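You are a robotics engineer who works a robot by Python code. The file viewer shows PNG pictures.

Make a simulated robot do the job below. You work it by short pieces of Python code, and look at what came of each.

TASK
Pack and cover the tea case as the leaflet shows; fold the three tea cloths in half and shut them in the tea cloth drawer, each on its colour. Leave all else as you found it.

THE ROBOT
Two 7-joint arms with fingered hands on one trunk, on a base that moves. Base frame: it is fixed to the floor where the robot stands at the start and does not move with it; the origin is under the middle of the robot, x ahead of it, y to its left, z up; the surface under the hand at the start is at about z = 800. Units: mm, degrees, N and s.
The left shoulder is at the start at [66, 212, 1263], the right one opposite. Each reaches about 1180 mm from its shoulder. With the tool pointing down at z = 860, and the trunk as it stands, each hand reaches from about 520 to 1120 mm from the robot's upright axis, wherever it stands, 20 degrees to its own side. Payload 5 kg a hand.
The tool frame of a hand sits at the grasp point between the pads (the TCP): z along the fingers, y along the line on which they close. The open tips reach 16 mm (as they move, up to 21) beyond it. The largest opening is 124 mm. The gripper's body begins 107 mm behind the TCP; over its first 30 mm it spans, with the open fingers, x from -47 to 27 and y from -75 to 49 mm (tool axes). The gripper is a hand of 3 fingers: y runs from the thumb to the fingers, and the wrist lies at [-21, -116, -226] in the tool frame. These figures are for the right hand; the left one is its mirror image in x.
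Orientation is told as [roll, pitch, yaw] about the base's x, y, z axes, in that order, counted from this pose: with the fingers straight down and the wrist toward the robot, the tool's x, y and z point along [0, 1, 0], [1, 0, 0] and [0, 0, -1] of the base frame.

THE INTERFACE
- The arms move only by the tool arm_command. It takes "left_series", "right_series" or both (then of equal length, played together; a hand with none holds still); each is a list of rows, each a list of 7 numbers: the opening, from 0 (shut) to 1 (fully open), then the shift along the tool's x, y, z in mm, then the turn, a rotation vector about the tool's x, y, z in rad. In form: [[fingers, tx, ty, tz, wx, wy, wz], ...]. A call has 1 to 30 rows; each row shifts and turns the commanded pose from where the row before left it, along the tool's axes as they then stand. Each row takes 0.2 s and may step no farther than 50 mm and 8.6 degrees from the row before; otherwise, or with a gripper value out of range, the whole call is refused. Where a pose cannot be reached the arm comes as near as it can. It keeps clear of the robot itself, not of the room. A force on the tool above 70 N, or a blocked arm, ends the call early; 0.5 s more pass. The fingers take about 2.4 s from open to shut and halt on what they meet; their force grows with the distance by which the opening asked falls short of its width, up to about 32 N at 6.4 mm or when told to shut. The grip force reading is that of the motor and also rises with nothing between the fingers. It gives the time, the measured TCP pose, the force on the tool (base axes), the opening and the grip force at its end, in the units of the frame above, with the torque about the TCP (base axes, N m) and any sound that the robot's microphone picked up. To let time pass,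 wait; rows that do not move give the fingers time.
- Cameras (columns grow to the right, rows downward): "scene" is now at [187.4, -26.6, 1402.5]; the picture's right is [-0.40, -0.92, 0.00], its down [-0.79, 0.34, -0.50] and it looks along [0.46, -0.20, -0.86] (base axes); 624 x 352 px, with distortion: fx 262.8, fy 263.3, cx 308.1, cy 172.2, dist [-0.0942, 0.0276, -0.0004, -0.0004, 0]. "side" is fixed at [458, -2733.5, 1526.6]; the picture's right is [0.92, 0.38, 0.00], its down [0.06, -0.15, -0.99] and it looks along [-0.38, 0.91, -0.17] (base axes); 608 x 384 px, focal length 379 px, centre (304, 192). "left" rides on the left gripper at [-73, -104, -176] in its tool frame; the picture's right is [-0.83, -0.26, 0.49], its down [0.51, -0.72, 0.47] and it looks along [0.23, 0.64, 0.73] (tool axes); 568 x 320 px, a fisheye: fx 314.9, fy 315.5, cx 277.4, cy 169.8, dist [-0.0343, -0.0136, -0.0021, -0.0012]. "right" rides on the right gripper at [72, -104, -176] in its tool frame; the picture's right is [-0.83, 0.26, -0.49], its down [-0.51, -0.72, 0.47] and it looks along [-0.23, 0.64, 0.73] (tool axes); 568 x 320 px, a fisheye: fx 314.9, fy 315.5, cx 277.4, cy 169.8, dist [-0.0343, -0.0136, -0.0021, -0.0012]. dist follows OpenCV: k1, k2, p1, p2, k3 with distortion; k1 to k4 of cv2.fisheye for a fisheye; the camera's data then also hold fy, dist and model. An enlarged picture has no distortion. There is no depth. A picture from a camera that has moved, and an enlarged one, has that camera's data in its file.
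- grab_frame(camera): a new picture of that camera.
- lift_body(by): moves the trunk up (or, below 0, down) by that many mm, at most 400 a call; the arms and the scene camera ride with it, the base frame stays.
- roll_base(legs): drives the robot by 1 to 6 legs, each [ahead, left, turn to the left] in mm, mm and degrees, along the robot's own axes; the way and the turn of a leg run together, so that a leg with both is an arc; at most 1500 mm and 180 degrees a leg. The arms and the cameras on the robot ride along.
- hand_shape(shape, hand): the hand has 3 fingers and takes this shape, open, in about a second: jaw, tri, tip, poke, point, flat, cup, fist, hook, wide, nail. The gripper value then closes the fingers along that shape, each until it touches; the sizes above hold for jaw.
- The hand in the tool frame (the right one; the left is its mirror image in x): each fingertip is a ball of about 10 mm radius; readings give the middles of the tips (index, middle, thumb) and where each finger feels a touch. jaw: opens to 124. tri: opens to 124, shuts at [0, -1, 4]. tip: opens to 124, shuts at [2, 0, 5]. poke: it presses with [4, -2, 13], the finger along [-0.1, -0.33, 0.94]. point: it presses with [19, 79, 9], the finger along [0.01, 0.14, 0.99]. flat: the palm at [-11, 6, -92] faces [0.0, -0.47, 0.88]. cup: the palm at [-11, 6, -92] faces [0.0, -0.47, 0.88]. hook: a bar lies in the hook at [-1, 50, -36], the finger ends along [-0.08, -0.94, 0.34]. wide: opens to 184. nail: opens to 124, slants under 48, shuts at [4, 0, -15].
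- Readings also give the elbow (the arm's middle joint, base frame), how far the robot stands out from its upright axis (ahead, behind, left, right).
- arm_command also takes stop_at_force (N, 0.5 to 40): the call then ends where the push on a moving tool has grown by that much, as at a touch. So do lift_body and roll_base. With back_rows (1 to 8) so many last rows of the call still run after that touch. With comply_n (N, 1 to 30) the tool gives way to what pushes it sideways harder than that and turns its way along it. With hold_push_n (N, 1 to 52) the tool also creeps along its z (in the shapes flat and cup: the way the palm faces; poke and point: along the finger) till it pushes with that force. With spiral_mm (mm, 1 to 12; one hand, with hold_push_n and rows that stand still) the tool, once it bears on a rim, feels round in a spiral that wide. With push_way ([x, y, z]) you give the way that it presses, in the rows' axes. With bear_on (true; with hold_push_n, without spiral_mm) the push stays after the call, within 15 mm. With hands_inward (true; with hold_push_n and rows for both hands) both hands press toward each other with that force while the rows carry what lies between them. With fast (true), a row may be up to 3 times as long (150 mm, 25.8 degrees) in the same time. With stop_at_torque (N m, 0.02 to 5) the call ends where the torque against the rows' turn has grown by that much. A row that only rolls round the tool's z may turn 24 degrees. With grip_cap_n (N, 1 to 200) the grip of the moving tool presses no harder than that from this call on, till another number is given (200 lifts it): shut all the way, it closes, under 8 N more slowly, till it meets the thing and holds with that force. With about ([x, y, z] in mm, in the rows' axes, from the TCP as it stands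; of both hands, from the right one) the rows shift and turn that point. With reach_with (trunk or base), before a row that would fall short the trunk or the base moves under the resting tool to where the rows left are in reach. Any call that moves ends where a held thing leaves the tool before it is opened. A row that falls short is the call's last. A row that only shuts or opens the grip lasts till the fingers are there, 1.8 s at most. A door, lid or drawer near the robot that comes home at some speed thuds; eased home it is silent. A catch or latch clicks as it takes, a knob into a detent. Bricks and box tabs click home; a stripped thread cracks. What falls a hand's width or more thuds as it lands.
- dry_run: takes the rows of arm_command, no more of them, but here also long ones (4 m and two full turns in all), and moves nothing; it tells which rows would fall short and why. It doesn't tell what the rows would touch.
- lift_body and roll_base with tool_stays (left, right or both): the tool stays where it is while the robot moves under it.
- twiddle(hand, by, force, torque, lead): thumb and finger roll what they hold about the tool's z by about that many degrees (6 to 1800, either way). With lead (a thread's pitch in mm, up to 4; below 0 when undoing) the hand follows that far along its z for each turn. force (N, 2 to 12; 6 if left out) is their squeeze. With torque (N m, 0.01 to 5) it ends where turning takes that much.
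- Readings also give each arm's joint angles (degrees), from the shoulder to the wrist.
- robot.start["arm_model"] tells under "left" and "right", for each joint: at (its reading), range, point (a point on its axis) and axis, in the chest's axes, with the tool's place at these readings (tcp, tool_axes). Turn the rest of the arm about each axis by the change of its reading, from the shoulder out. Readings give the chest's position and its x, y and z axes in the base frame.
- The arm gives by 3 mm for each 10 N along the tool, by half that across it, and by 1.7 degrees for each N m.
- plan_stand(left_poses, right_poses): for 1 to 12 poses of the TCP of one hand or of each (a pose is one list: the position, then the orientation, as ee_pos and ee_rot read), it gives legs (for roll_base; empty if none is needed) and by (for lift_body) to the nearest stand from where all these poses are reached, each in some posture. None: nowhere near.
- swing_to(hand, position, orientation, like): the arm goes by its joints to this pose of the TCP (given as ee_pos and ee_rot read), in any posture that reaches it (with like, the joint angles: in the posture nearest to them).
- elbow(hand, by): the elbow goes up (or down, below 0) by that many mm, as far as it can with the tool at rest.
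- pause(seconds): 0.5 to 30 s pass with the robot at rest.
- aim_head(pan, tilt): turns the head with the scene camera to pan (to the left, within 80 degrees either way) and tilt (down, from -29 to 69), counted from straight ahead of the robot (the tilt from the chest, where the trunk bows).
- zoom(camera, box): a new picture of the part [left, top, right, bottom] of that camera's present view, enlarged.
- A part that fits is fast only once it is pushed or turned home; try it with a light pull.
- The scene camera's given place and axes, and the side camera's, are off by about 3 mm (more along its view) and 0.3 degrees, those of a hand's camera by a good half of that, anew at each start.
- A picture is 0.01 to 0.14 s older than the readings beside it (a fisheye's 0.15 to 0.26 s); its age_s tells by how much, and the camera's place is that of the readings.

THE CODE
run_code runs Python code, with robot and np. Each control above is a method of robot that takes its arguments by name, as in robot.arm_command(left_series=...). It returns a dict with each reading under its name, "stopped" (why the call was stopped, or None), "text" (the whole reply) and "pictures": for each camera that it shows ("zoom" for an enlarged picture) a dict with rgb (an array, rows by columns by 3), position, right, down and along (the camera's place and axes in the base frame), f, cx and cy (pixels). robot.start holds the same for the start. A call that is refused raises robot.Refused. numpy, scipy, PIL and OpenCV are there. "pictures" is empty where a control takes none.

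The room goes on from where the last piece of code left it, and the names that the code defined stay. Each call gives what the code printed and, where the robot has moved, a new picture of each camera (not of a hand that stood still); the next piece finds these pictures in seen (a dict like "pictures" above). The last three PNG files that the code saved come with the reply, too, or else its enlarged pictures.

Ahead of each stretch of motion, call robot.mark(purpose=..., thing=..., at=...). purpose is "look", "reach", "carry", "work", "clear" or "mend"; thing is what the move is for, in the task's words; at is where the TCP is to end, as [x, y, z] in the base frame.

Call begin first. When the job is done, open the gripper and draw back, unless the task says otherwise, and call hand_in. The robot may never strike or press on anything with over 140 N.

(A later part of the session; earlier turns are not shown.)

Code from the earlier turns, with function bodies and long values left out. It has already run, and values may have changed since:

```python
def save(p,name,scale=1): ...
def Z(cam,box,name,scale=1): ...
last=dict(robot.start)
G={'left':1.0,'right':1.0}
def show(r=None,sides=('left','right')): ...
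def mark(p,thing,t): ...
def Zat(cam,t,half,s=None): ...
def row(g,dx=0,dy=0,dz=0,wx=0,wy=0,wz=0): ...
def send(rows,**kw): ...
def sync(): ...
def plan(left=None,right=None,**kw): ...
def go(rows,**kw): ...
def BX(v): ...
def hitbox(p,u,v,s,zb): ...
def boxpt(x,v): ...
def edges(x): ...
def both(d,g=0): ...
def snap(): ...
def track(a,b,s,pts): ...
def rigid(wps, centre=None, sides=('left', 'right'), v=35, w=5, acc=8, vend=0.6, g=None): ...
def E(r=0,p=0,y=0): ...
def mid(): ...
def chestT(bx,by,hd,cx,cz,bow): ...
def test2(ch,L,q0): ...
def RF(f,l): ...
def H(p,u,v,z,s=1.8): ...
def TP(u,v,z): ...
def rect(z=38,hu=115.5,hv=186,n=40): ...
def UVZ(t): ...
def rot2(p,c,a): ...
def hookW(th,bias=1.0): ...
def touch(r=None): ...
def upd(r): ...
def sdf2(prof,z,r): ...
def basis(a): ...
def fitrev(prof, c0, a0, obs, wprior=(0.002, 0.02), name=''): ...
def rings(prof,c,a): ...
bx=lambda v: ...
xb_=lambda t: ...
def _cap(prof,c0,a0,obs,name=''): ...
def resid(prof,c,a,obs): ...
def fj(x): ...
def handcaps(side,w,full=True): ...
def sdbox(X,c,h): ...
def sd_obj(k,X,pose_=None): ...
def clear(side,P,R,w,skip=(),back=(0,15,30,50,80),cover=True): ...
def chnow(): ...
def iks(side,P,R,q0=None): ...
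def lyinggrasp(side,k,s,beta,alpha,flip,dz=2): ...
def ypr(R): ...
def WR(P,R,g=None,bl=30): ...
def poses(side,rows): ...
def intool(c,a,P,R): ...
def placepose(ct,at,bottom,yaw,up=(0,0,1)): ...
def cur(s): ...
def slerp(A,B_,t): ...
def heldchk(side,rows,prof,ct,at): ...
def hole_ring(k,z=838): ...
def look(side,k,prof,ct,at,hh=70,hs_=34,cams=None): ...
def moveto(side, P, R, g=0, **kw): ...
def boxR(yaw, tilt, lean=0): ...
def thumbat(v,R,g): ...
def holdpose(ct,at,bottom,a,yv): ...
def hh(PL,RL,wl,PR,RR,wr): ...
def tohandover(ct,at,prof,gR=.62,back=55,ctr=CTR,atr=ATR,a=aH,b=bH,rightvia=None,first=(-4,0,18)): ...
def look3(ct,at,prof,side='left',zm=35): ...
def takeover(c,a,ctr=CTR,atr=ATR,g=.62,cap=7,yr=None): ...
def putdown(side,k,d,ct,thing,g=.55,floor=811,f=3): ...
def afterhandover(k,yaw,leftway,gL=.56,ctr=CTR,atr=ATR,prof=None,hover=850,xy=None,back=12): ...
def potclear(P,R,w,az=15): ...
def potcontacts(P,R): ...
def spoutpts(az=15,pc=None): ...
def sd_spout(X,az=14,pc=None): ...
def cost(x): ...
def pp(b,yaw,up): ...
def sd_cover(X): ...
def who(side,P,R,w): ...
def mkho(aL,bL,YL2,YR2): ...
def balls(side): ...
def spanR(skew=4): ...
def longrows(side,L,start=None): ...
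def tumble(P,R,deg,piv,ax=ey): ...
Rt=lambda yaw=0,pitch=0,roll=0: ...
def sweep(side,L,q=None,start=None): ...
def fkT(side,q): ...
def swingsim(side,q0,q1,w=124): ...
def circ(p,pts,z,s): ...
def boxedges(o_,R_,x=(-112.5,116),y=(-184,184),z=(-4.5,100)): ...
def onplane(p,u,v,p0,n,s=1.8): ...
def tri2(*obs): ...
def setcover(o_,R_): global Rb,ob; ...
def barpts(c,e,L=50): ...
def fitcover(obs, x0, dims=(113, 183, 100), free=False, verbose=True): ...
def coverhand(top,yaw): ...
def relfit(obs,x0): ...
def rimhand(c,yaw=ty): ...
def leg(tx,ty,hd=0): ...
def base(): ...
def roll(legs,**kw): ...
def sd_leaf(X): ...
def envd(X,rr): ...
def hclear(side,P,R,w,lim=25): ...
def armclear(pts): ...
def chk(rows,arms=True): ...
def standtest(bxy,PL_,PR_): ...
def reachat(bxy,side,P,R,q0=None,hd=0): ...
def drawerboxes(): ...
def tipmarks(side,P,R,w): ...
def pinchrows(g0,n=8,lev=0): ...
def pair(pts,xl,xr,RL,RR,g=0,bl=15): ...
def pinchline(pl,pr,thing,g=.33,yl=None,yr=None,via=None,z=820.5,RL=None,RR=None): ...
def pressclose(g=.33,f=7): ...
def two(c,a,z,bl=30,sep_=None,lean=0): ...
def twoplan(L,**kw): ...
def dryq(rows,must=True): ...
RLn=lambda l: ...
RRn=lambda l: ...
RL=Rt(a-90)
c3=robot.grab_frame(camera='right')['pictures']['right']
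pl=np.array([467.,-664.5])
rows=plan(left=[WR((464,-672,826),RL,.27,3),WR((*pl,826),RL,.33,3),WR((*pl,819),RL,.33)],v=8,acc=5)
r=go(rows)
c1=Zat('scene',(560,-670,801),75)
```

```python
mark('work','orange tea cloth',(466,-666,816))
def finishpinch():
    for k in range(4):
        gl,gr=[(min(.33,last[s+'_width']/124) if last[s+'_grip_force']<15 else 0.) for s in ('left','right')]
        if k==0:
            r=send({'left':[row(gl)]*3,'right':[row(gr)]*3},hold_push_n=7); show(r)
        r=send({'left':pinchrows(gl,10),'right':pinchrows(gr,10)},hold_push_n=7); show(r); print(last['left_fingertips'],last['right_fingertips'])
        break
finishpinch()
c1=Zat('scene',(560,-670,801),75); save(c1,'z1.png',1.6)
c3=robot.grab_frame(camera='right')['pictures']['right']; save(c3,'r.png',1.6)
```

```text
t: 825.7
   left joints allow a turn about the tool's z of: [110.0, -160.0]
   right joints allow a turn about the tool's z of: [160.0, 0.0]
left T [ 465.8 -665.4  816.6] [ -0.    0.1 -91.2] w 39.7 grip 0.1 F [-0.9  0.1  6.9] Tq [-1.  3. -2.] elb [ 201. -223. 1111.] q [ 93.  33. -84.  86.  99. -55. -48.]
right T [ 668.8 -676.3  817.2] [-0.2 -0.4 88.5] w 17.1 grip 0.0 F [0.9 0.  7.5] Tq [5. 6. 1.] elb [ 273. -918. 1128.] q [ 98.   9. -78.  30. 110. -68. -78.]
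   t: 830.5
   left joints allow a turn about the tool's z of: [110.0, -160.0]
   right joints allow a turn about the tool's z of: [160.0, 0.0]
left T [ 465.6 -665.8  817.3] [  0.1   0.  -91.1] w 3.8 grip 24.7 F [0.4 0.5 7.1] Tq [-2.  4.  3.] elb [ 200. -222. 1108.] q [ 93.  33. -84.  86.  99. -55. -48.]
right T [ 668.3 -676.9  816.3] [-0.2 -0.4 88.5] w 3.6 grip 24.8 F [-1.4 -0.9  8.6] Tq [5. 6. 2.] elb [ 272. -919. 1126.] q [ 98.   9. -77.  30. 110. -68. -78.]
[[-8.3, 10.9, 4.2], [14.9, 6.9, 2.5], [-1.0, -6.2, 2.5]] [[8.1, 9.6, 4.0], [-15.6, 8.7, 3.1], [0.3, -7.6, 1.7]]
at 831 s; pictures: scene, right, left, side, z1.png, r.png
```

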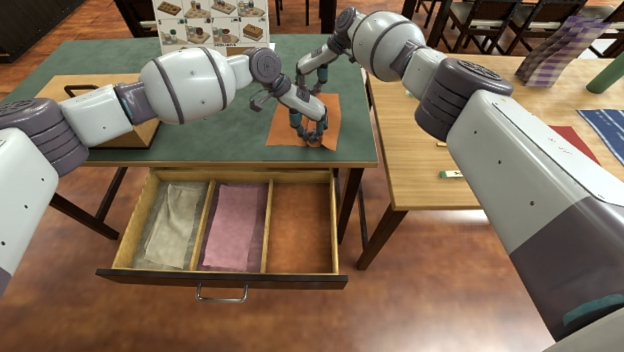

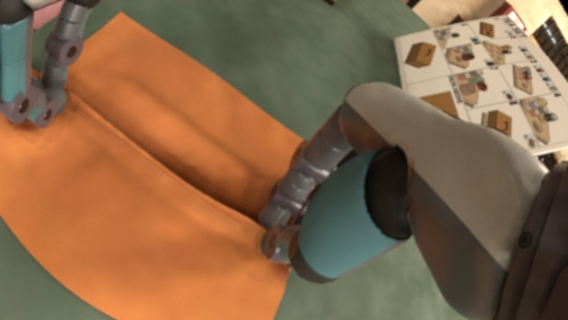

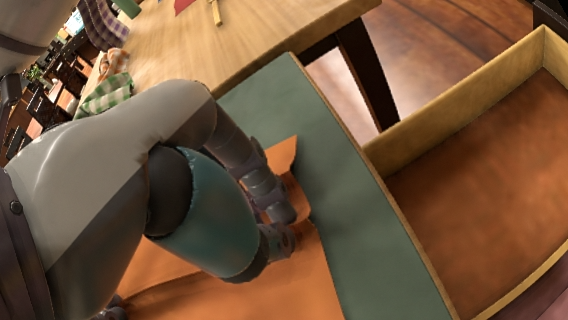

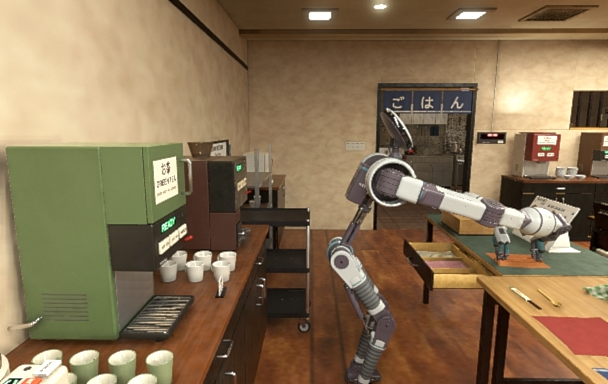

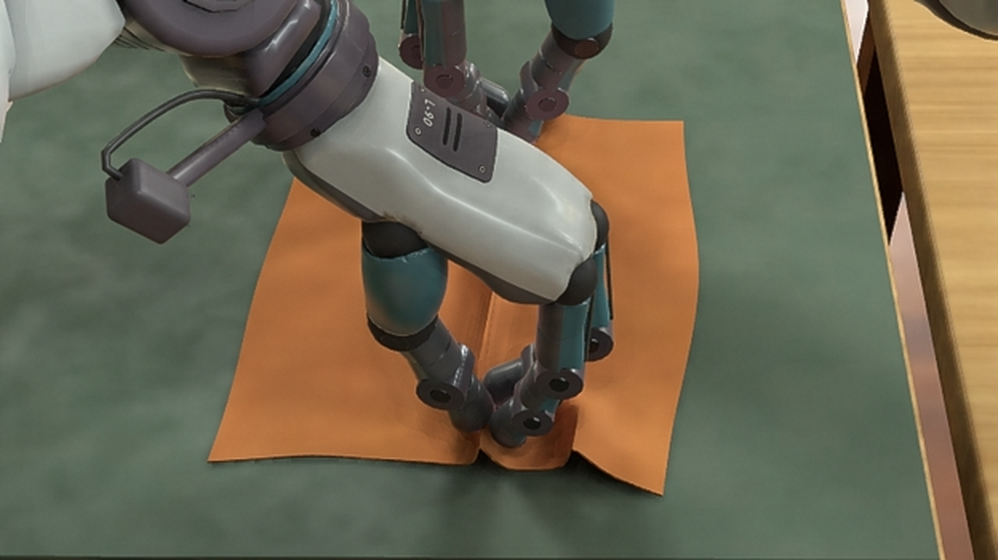

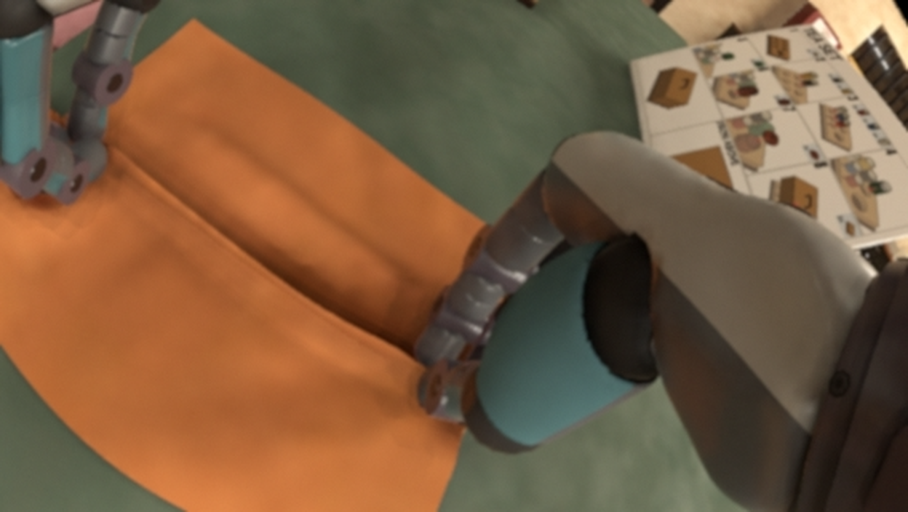

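```python
sync()
PL_,_=cur('left'); PR_,_=cur('right'); d_=PR_-PL_; s0=np.linalg.norm(d_[:2]); a0=np.degrees(np.arctan2(d_[1],d_[0])); c0=(PL_+PR_)[:2]/2; print(s0,a0,c0)
sep=s0+1.5
rows=twoplan([two(c0+[-3,0],-2.3,850,15,sep_=s0),two(c0+[-15,-2],-1.2,915,20),two(c0+[-45,-8],0,953)],v=22,acc=6)
chk(rows); dryq(rows)
mark('work','orange tea cloth',(420,-679,953))
r=go(rows); show(r)
c4=Zat('side',(522,-679,880),32); save(c4,'z1.png',1.6)
c1=Zat('scene',(440,-679,870),45); save(c1,'z2.png',1.6)
c2=robot.grab_frame(camera='left')['pictures']['left']; save(c2,'l.png',1.6)
```

```text
203.00238914850215 -3.1276892573894917 [ 566.9 -671.3]
left 11 rows; nearest {'table': (8.0, 1)} q [102.  38. -82. 100.  99. -60. -34.] elb [ 199. -192. 1173.]
right 11 rows; nearest {'table': (7.0, 1)} q [104.  21. -78.  57. 109. -71. -60.] elb [  263. -1019.  1180.]
arm to arm 108 row 3
{'left': 11, 'right': 11} ['every row is in reach']
   t: 833.2
   left joints allow a turn about the tool's z of: [120.0, -180.0]
   right joints allow a turn about the tool's z of: [210.0, -40.0]
left T [ 421.1 -679.   948.6] [ -0.3   0.2 -90.6] w 3.6 grip 24.5 F [ 0.5 -1.2  0.1] Tq [-3.  1.  0.] elb [ 204. -194. 1169.] q [101.  37. -82. 100.  99. -60. -34.]
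right T [ 624.8 -679.6  948.8] [-0.2  0.1 89.7] w 3.0 grip 25.1 F [-0.9  0.7 -0.2] Tq [0. 0. 3.] elb [  263. -1018.  1175.] q [104.  21. -78.  58. 108. -70. -60.]
at 835 s; pictures: scene, right, left, side, z1.png, z2.png, l.png
```

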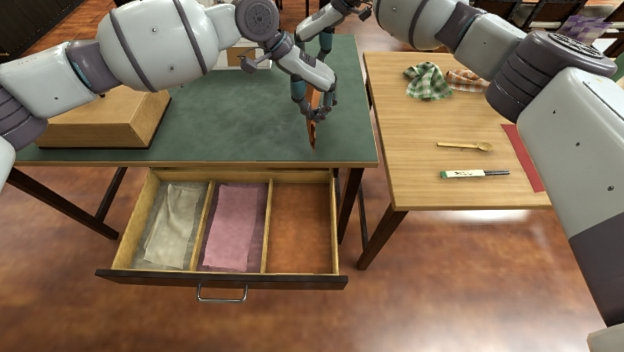

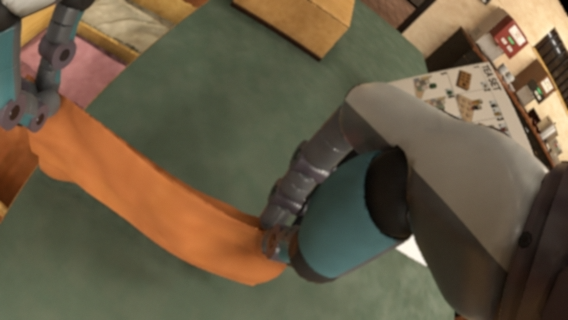

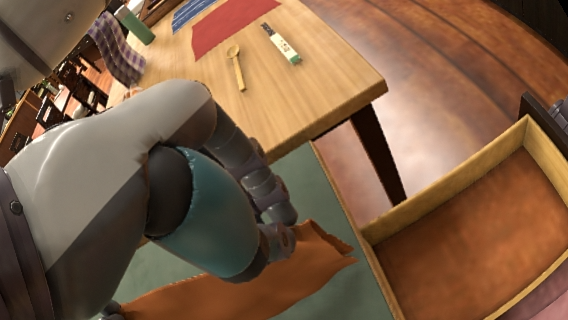

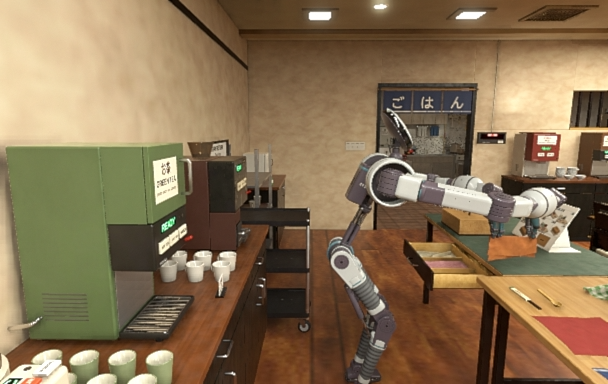

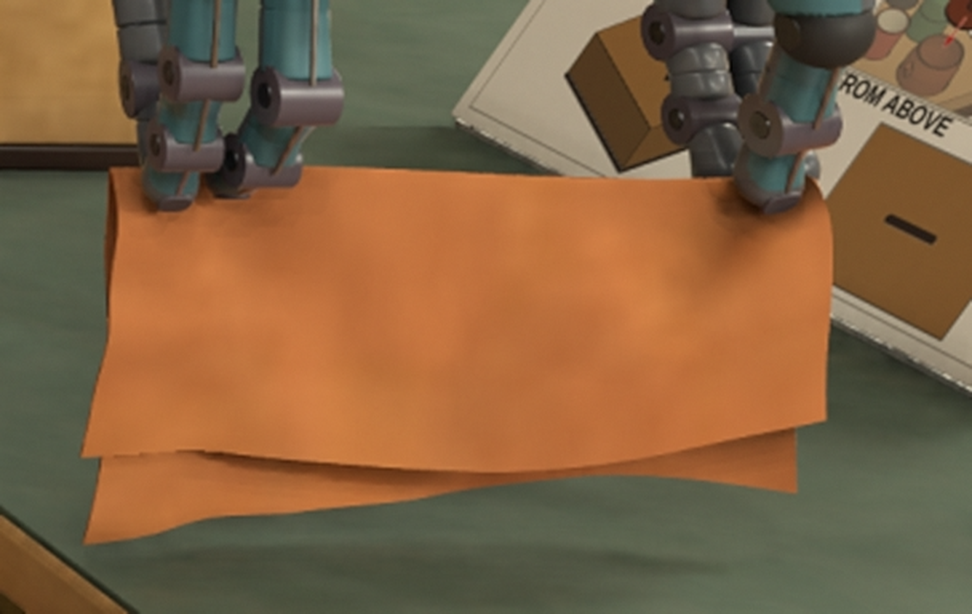

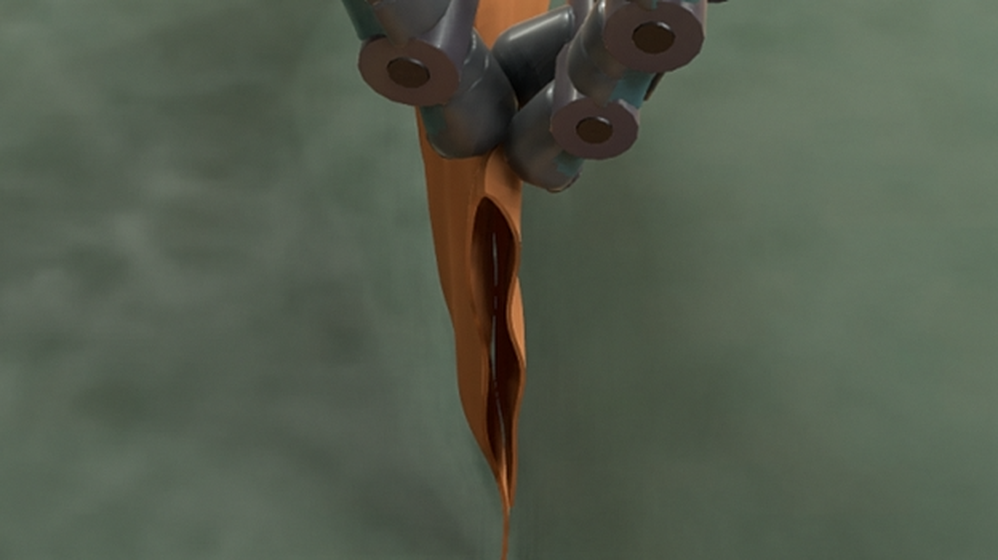

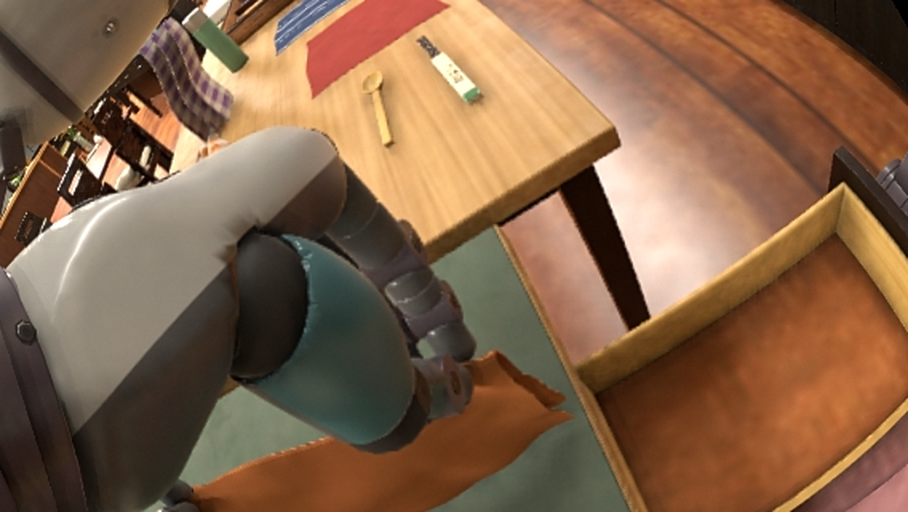

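```python
for n,(u,v) in dict(nl=(83,545),nr=(82,457),fl=(797,493),fr=(826,421),top_n=(108,168),top_f=(830,215)).items(): print(n,onplane(c4,u,v,np.array([0,-679.,0]),np.array([0,1.,0]),1.6).round())
sep=205; sync()
rows=twoplan([two((340,-695),0,955,50),two((246,-702),0,945,20),two((244,-702),0,880,20),two((244,-702),0,826)],v=28,acc=6)
chk(rows); dryq(rows)
mark('carry','orange tea cloth',(141,-603,706))
r=go(rows); show(r)
c4=Zat('side',(242,-700,760),32); save(c4,'z1.png',1.6)
c1=Zat('scene',(242,-660,740),85); save(c1,'z2.png',1.6)
c3=robot.grab_frame(camera='right')['pictures']['right']; save(c3,'r.png',1.6)
```

```text
nl [ 380. -679.  791.]
nr [ 377. -679.  825.]
fl [ 649. -679.  808.]
fr [ 657. -679.  835.]
top_n [ 377. -679.  936.]
top_f [ 650. -679.  915.]
left 19 rows; nearest {} q [ 88.  45. -93. 134.  60. -50.   0.] elb [ 134. -146. 1089.]
right 19 rows; nearest {'table': (24.6, 19)} q [ 91.  46. -86. 109.  90. -51. -34.] elb [  145. -1195.  1117.]
arm to arm 108 row 1
{'left': 19, 'right': 19} ['every row is in reach']
   t: 838.9
   left joints allow a turn about the tool's z of: [240.0, -90.0]
   right joints allow a turn about the tool's z of: [170.0, -160.0]
left T [ 142.1 -702.7  824.6] [  0.1   0.2 -90. ] w 3.6 grip 24.8 F [ 1.4 -0.1 -0.5] Tq [-0.  2.  2.] elb [ 136. -152. 1093.] q [ 88.  44. -94. 133.  60. -50.   1.]
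right T [ 346.6 -703.1  828.4] [ 0.2 -0.1 90.2] w 3.0 grip 25.0 F [-1.1  0.2  0.3] Tq [-1.  4.  1.] elb [  146. -1194.  1126.] q [ 92.  45. -87. 108.  91. -50. -35.]
at 839 s; pictures: scene, right, left, side, z1.png, z2.png, r.png
```

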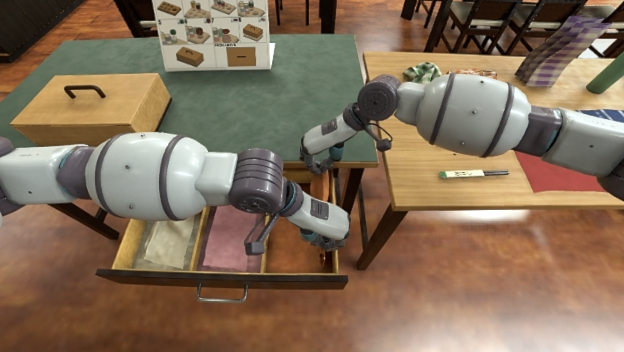

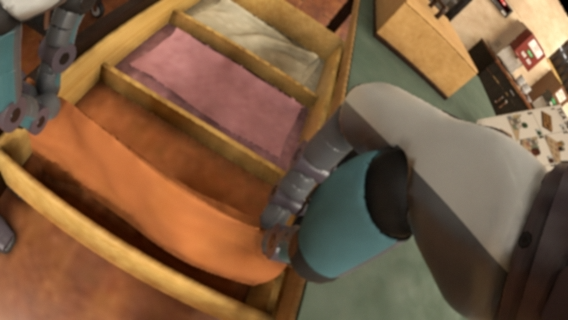

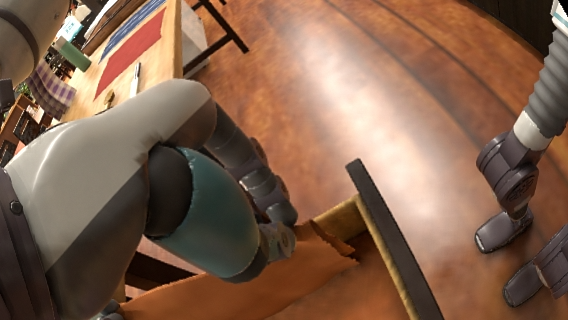

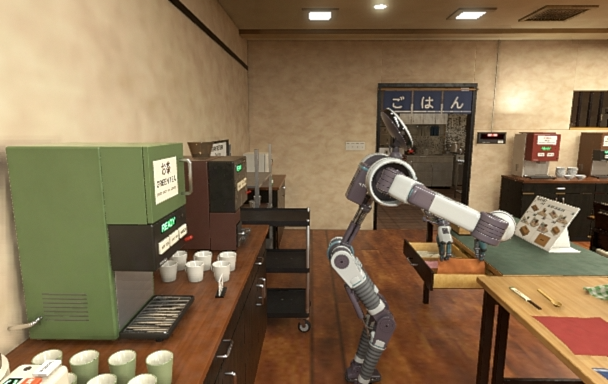

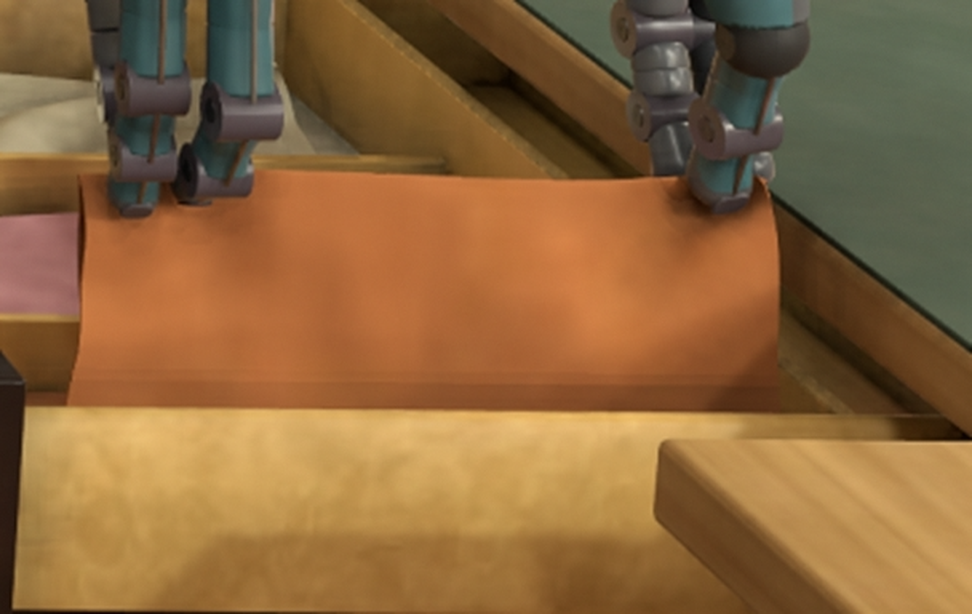

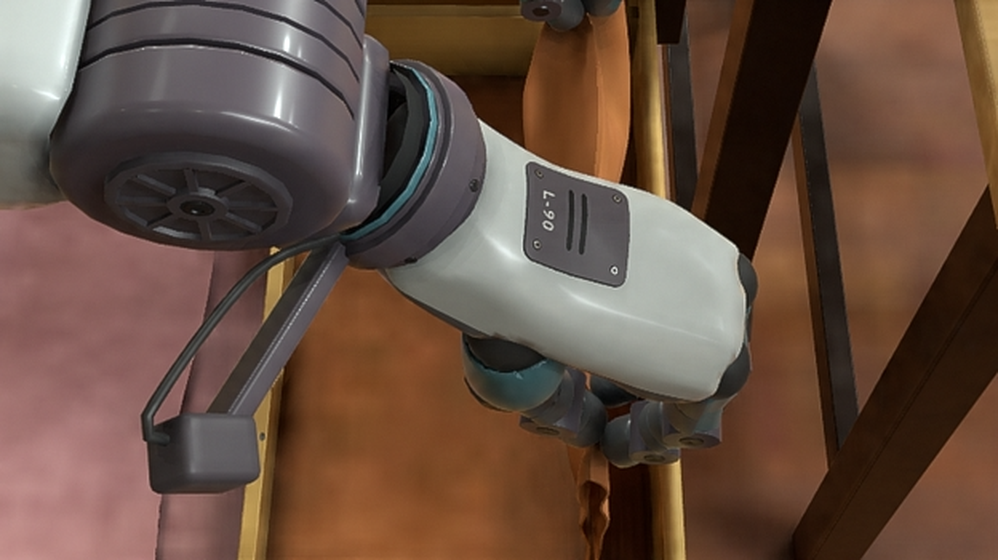

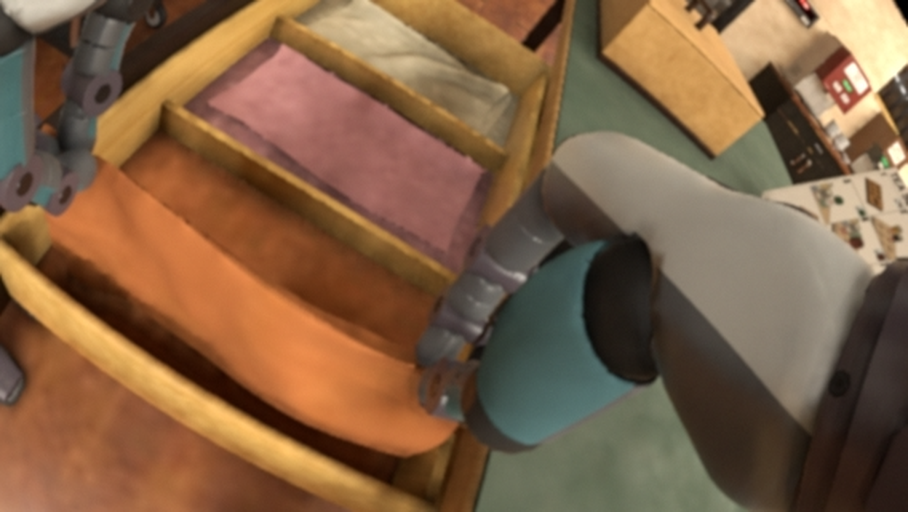

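```python
d1=Z('left',[90,200,400,320],'z1.png',1.5)
d2=Zat('scene',(330,-690,740),32); save(d2,'z2.png',1.5)
d3=Z('right',[130,150,330,320],'z3.png',1.3)
```

```text
at 839 s; pictures: z1.png, z2.png, z3.png
```

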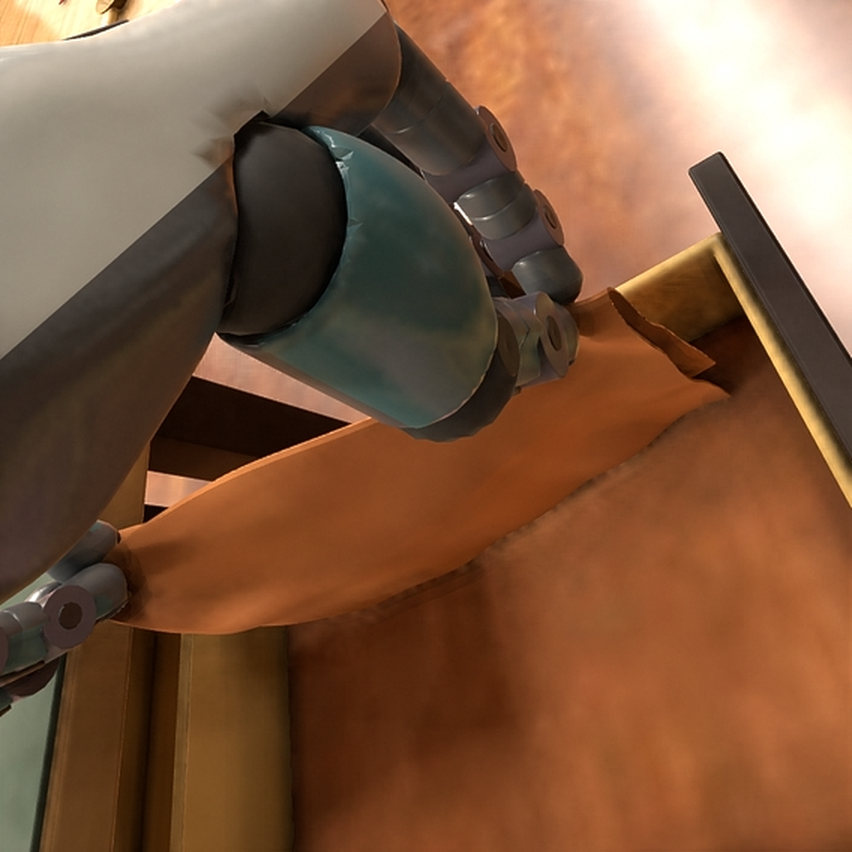

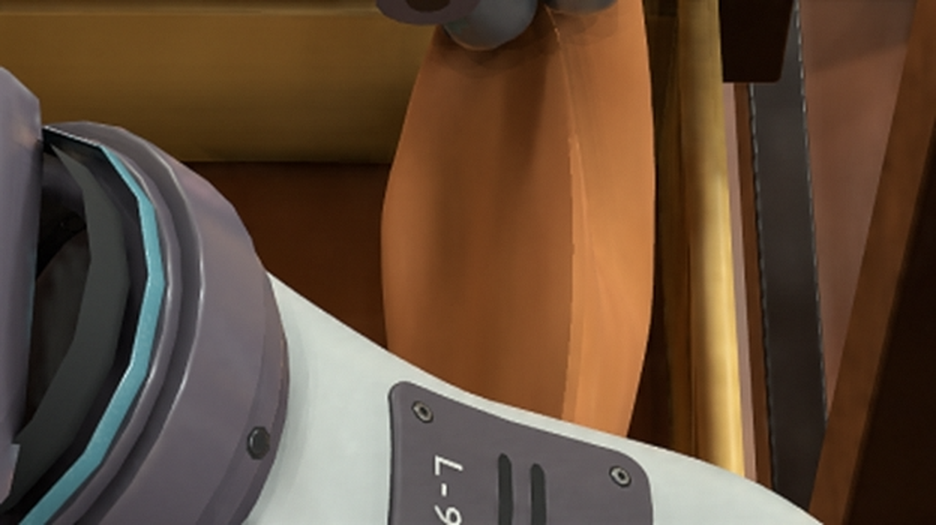

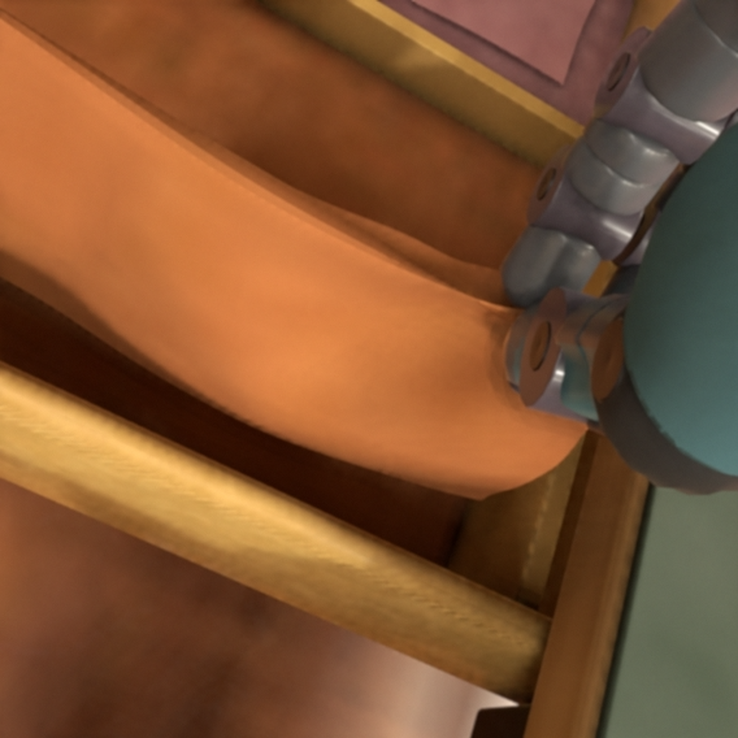

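```python
sep=206; sync()
rows=twoplan([two((243,-699),0,810,5),two((243,-691),0,786,10),two((242,-655),0,741,18),two((242,-600),0,707)],v=11,acc=5)
chk(rows); dryq(rows)
r=go(rows); show(r)
c1=Zat('scene',(242,-640,700),85); save(c1,'z1.png',1.6)
c2=robot.grab_frame(camera='left')['pictures']['left']; save(c2,'l.png',1.6)
c3=robot.grab_frame(camera='right')['pictures']['right']; save(c3,'r.png',1.6)
```

```text
left 18 rows; nearest {'dfront': (22.9, 17), 'dfloor': (20.0, 18)} q [  82.   55. -102.  126.   61.  -36.  -17.] elb [  59.  -84. 1093.]
right 18 rows; nearest {'table': (9.0, 18), 'dback': (20.7, 18), 'div2': (11.6, 18), 'dfloor': (20.0, 18)} q [ 85.  32. -91.  97.  81. -43. -31.] elb [  182. -1101.  1051.]
arm to arm 111 row 18
{'left': 18, 'right': 18} ['every row is in reach']
   t: 843.5
   left joints allow a turn about the tool's z of: [220.0, -150.0]
   right joints allow a turn about the tool's z of: [130.0, -160.0]
left T [ 138.4 -603.4  707.4] [  0.   -0.3 -89.6] w 3.6 grip 25.1 F [ 0.7 -0.3 -0.6] Tq [-0. -1. -2.] elb [  57.  -80. 1091.] q [  82.   55. -102.  126.   60.  -36.  -16.]
right T [ 343.3 -599.1  704.5] [-0.1 -0.2 90.3] w 3.0 grip 24.9 F [-1.7  0.4  1.4] Tq [-1.  0.  2.] elb [  181. -1101.  1046.] q [ 85.  32. -91.  97.  81. -43. -32.]
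at 843 s; pictures: scene, right, left, side, z1.png, l.png, r.png
```

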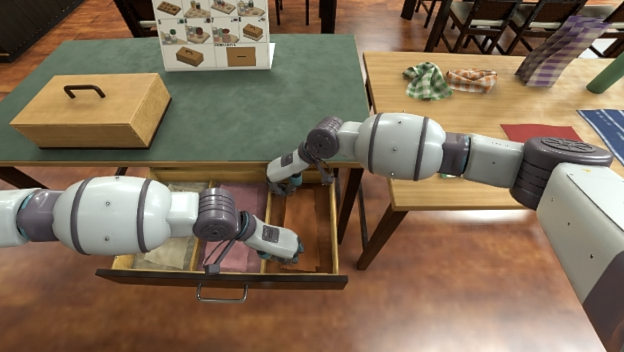

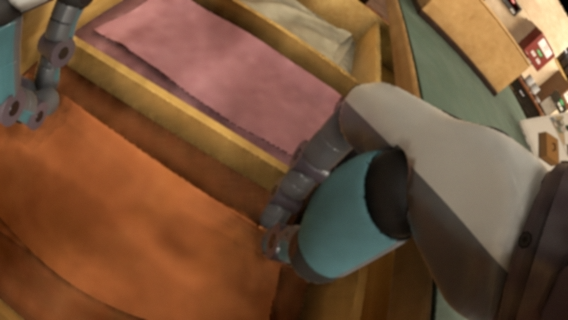

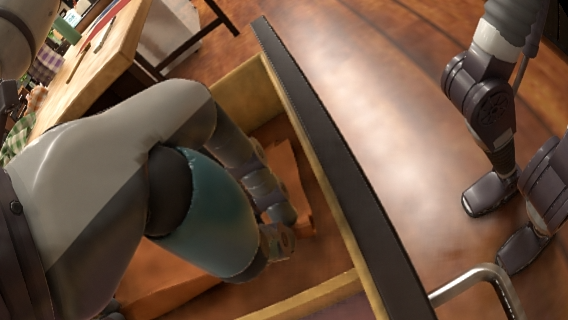

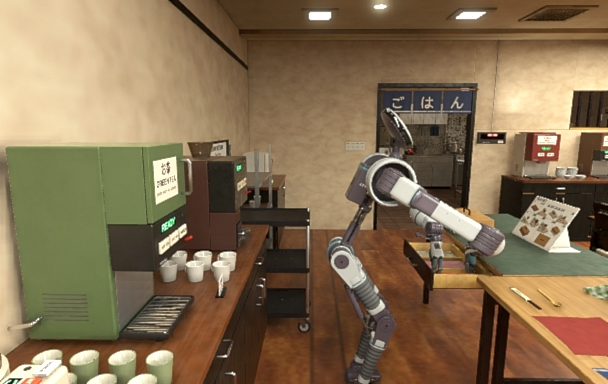

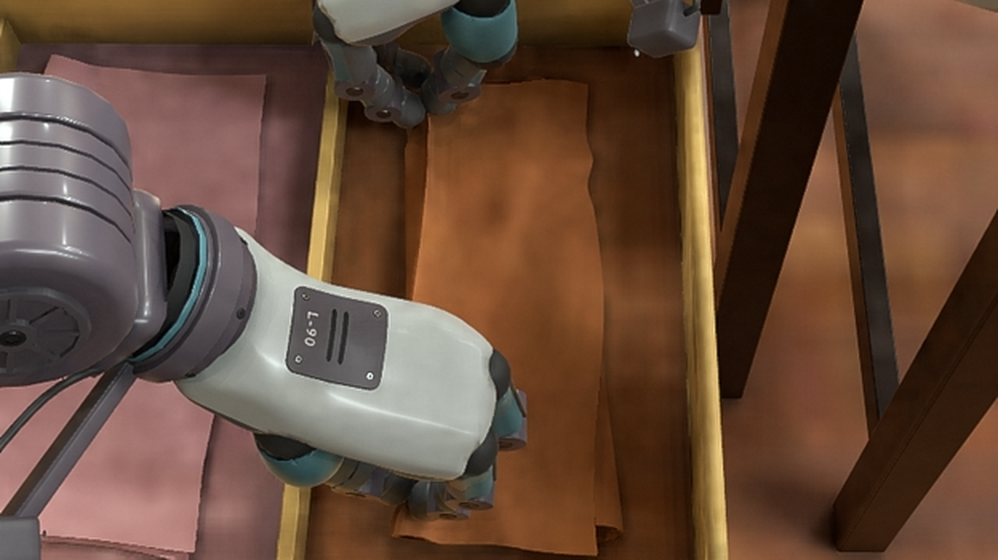

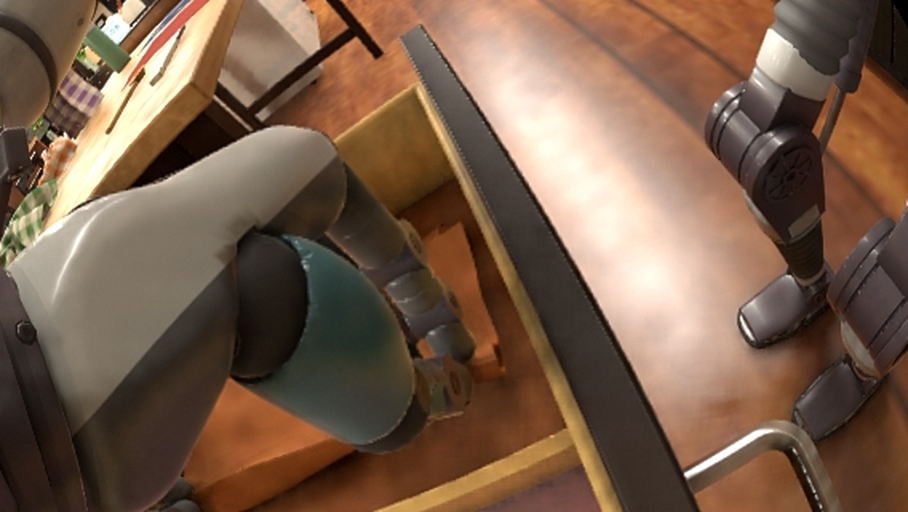

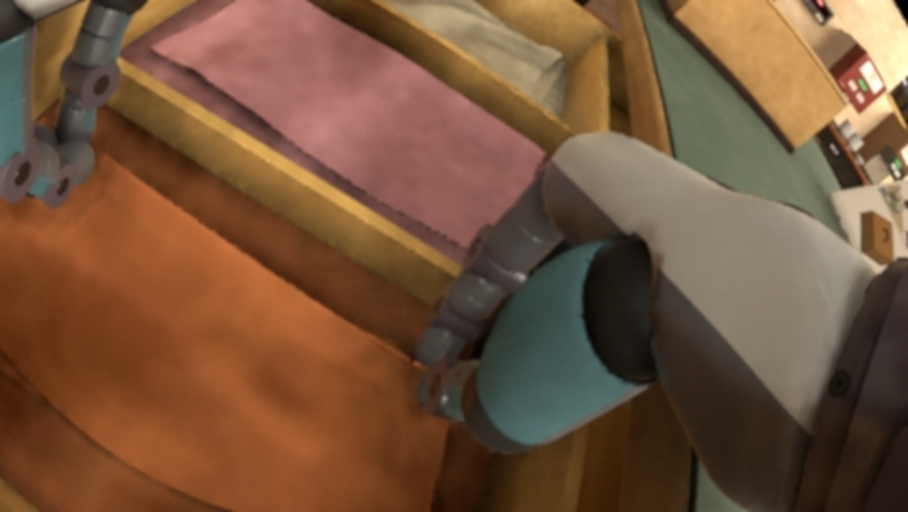

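```python
d1=Zat('scene',(125,-670,690),24); save(d1,'z1.png',1.6)
d2=Zat('scene',(345,-660,690),28); save(d2,'z2.png',1.6)
d3=Z('left',[255,120,335,245],'z3.png',1.3)
for u,v in [(597,555),(622,532),(603,380),(600,250),(588,84),(393,535),(405,160)]: print(H(c1,u,v,684,1.6).round())
```

```text
[ 111. -688.  684.]
[ 122. -700.  684.]
[ 194. -692.  684.]
[ 263. -691.  684.]
[ 363. -686.  684.]
[ 120. -593.  684.]
[ 315. -587.  684.]
at 843 s; pictures: z1.png, z2.png, z3.png
```

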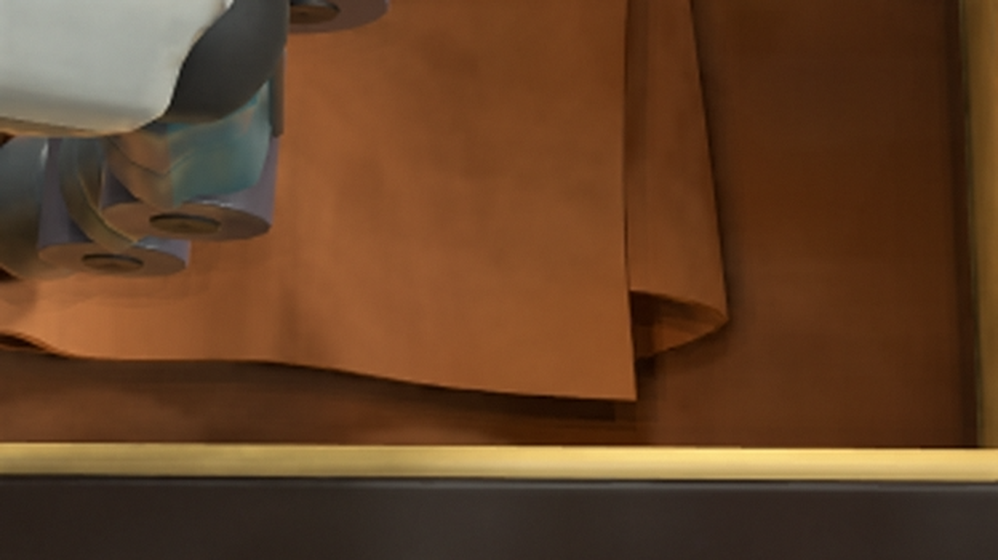

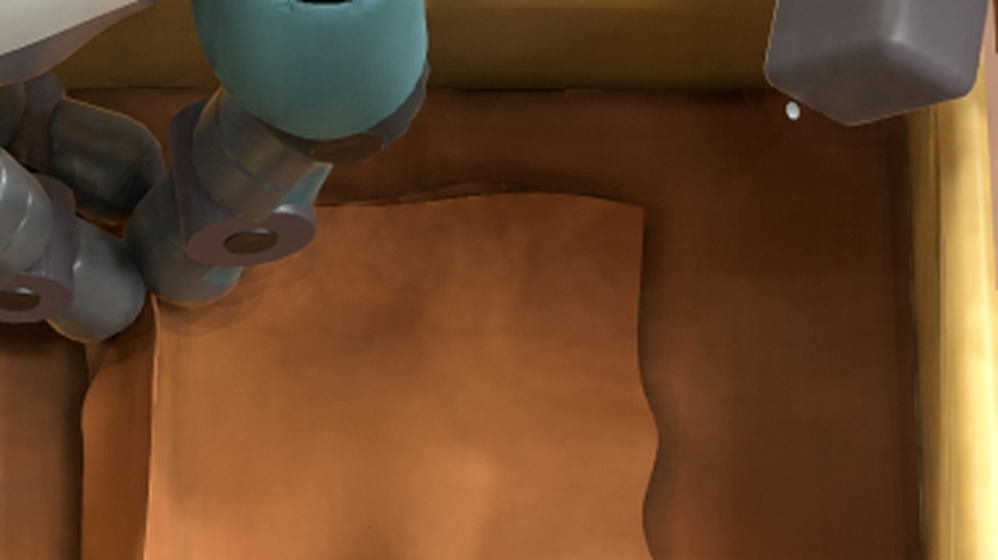

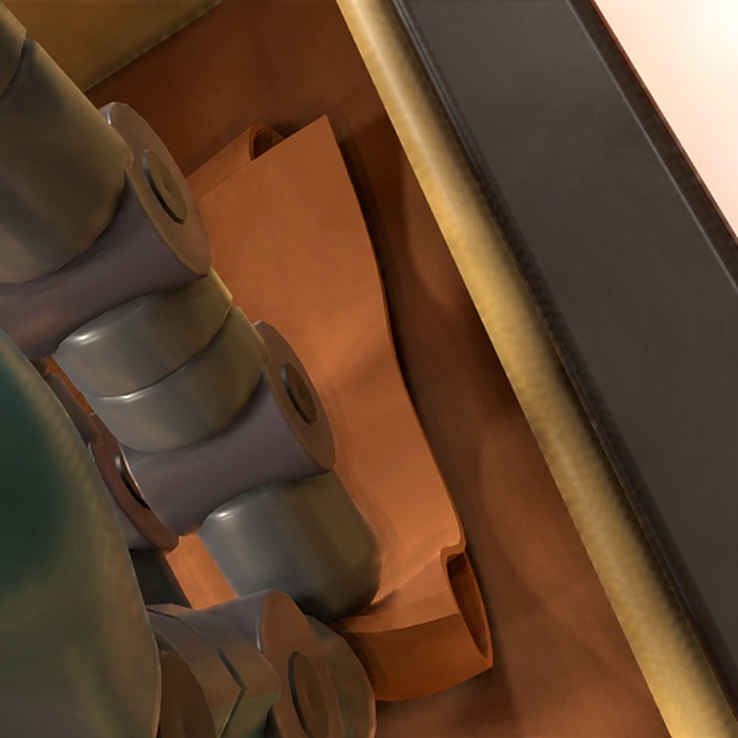

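```python
sep=205; sync()
mark('mend','orange tea cloth',(141,-712,838))
rows=twoplan([two((242,-630),0,770,25),two((243,-680),0,832,20),two((243,-713),0,838)],v=18,acc=5)
chk(rows); dryq(rows)
r=go(rows); show(r)
d1=Z('left',[250,190,400,320],'z1.png',1.3)
d2=Zat('scene',(115,-705,740),30); save(d2,'z2.png',1.5)
c3=robot.grab_frame(camera='right')['pictures']['right']; save(c3,'r.png',1.6)
```

```text
left 14 rows; nearest {'dfront': (22.8, 1), 'dfloor': (25.0, 1)} q [ 90.  43. -94. 134.  60. -51.   3.] elb [ 145. -156. 1097.]
right 14 rows; nearest {'table': (11.5, 1), 'dback': (22.9, 1), 'div2': (14.0, 1), 'dfloor': (22.1, 1)} q [ 93.  47. -86. 109.  91. -51. -35.] elb [  140. -1204.  1128.]
arm to arm 107 row 1
{'left': 14, 'right': 14} ['every row is in reach']
   t: 846.6
   left joints allow a turn about the tool's z of: [210.0, -90.0]
   right joints allow a turn about the tool's z of: [170.0, -160.0]
left T [ 141.1 -711.6  838. ] [  0.    0.2 -89.9] w 3.6 grip 25.2 F [ 1.5 -0.  -0.2] Tq [ 2.  1. -2.] elb [ 146. -153. 1100.] q [ 90.  43. -94. 134.  60. -51.   3.]
right T [ 347.2 -715.4  838.9] [-0.1  0.  90. ] w 3.0 grip 24.7 F [-1.3  0.6  0.2] Tq [ 3. -1.  3.] elb [  140. -1205.  1127.] q [ 93.  47. -86. 109.  92. -51. -35.]
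at 848 s; pictures: scene, right, left, side, z1.png, z2.png, r.png
```

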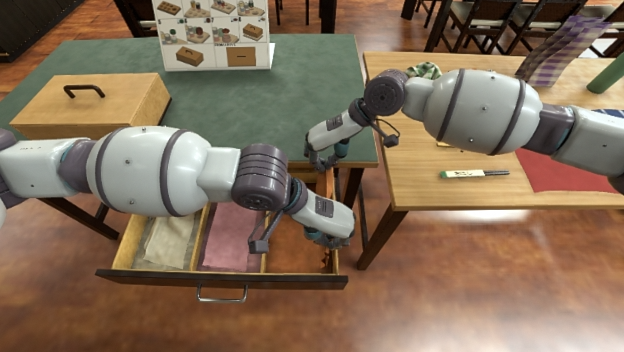

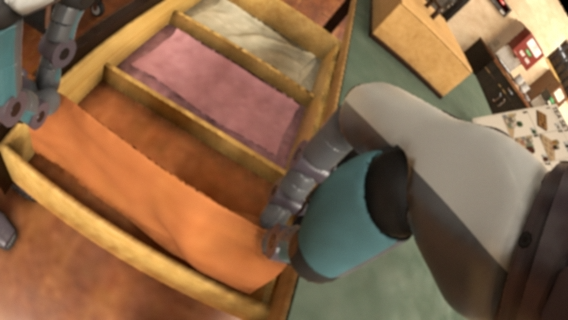

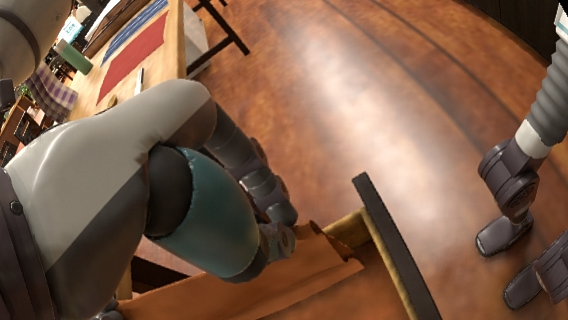

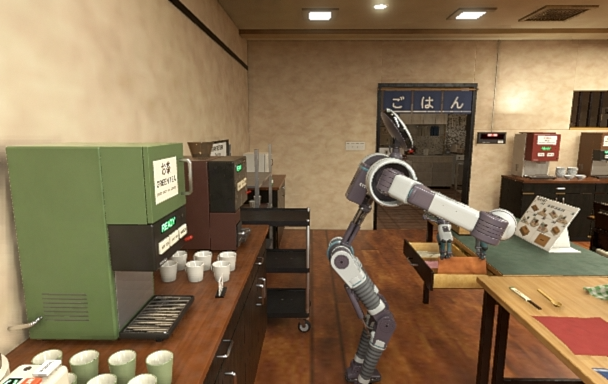

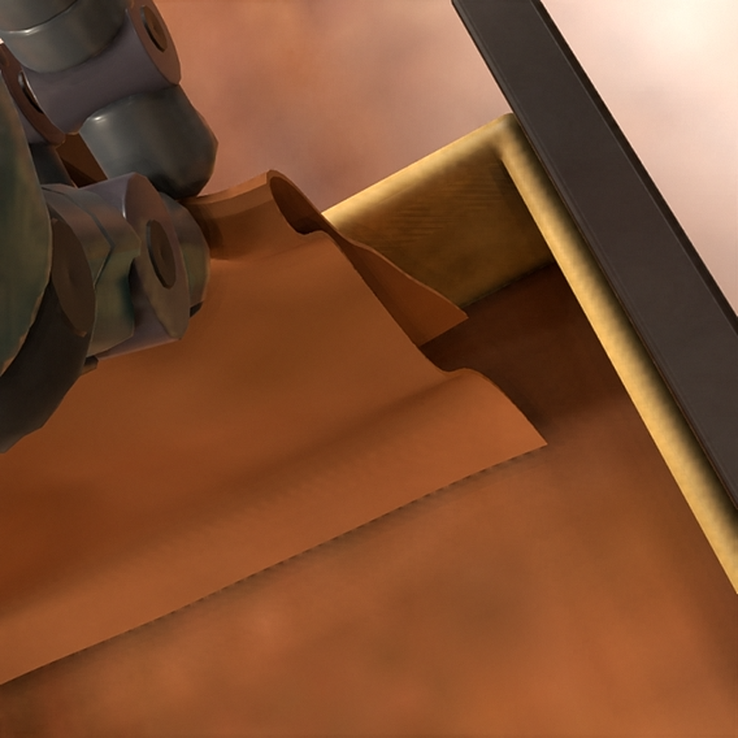

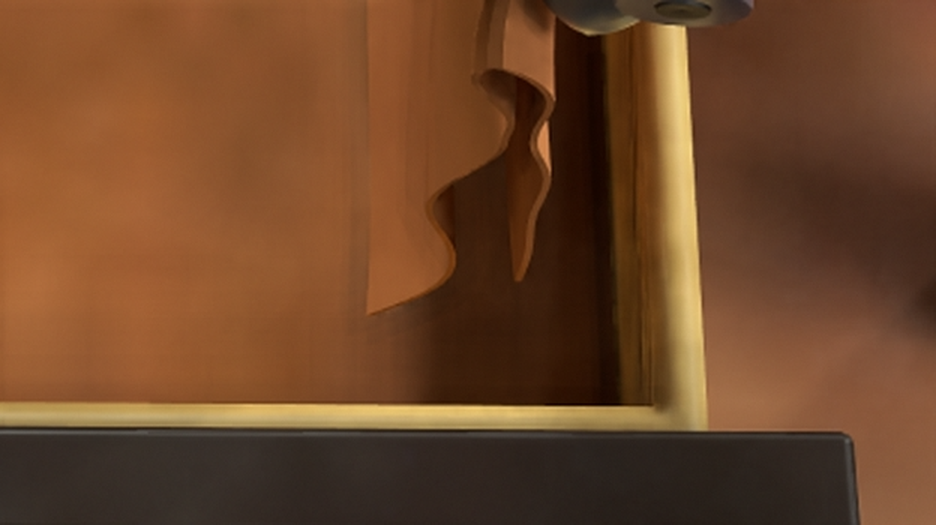

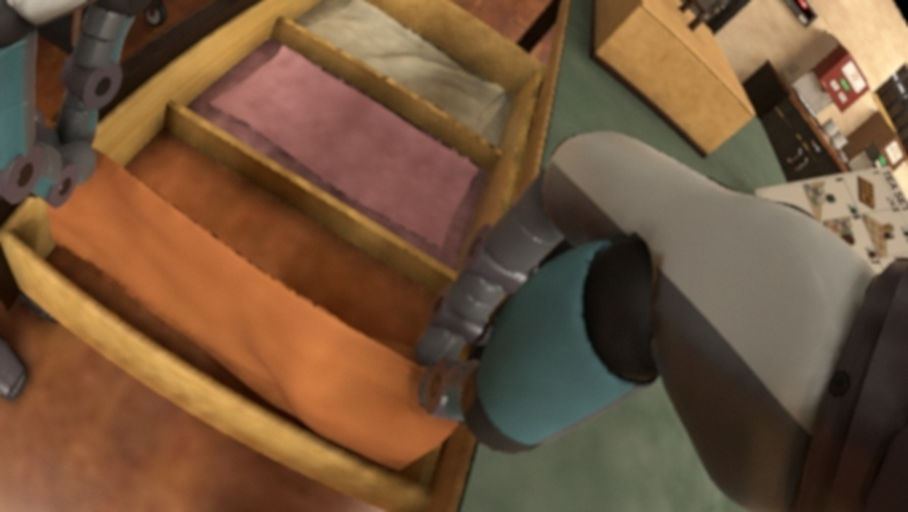

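```python
print('left layer corner',tri2((d1,547,445,1.3),(d2,369,315,1.5)))
print('right layer corner',tri2((d1,468,317,1.3),(d2,520,283,1.5)))
print('kink',tri2((d1,470,370,1.3),(d2,455,262,1.5)),'top',tri2((d1,271,171,1.3),(d2,552,97,1.5)))
d1b=Z('left',[250,190,400,320],'z1.png',1.3)
d2b=Zat('scene',(115,-705,740),30); save(d2b,'z2.png',1.5)
c4=Zat('side',(242,-700,760),32); save(c4,'z3.png',1.6)
```

```text
left layer corner (array([ 110.9, -689.1,  717.5]), np.float64(0.7098237687710038))
right layer corner (array([ 111.3, -713.1,  737.1]), np.float64(0.6536312244183893))
kink (array([ 115. , -702.8,  737.3]), np.float64(0.10525578228004281)) top (array([ 114.3, -712.5,  830.1]), np.float64(0.05375082244985195))
at 848 s; pictures: z1.png, z2.png, z3.png
```

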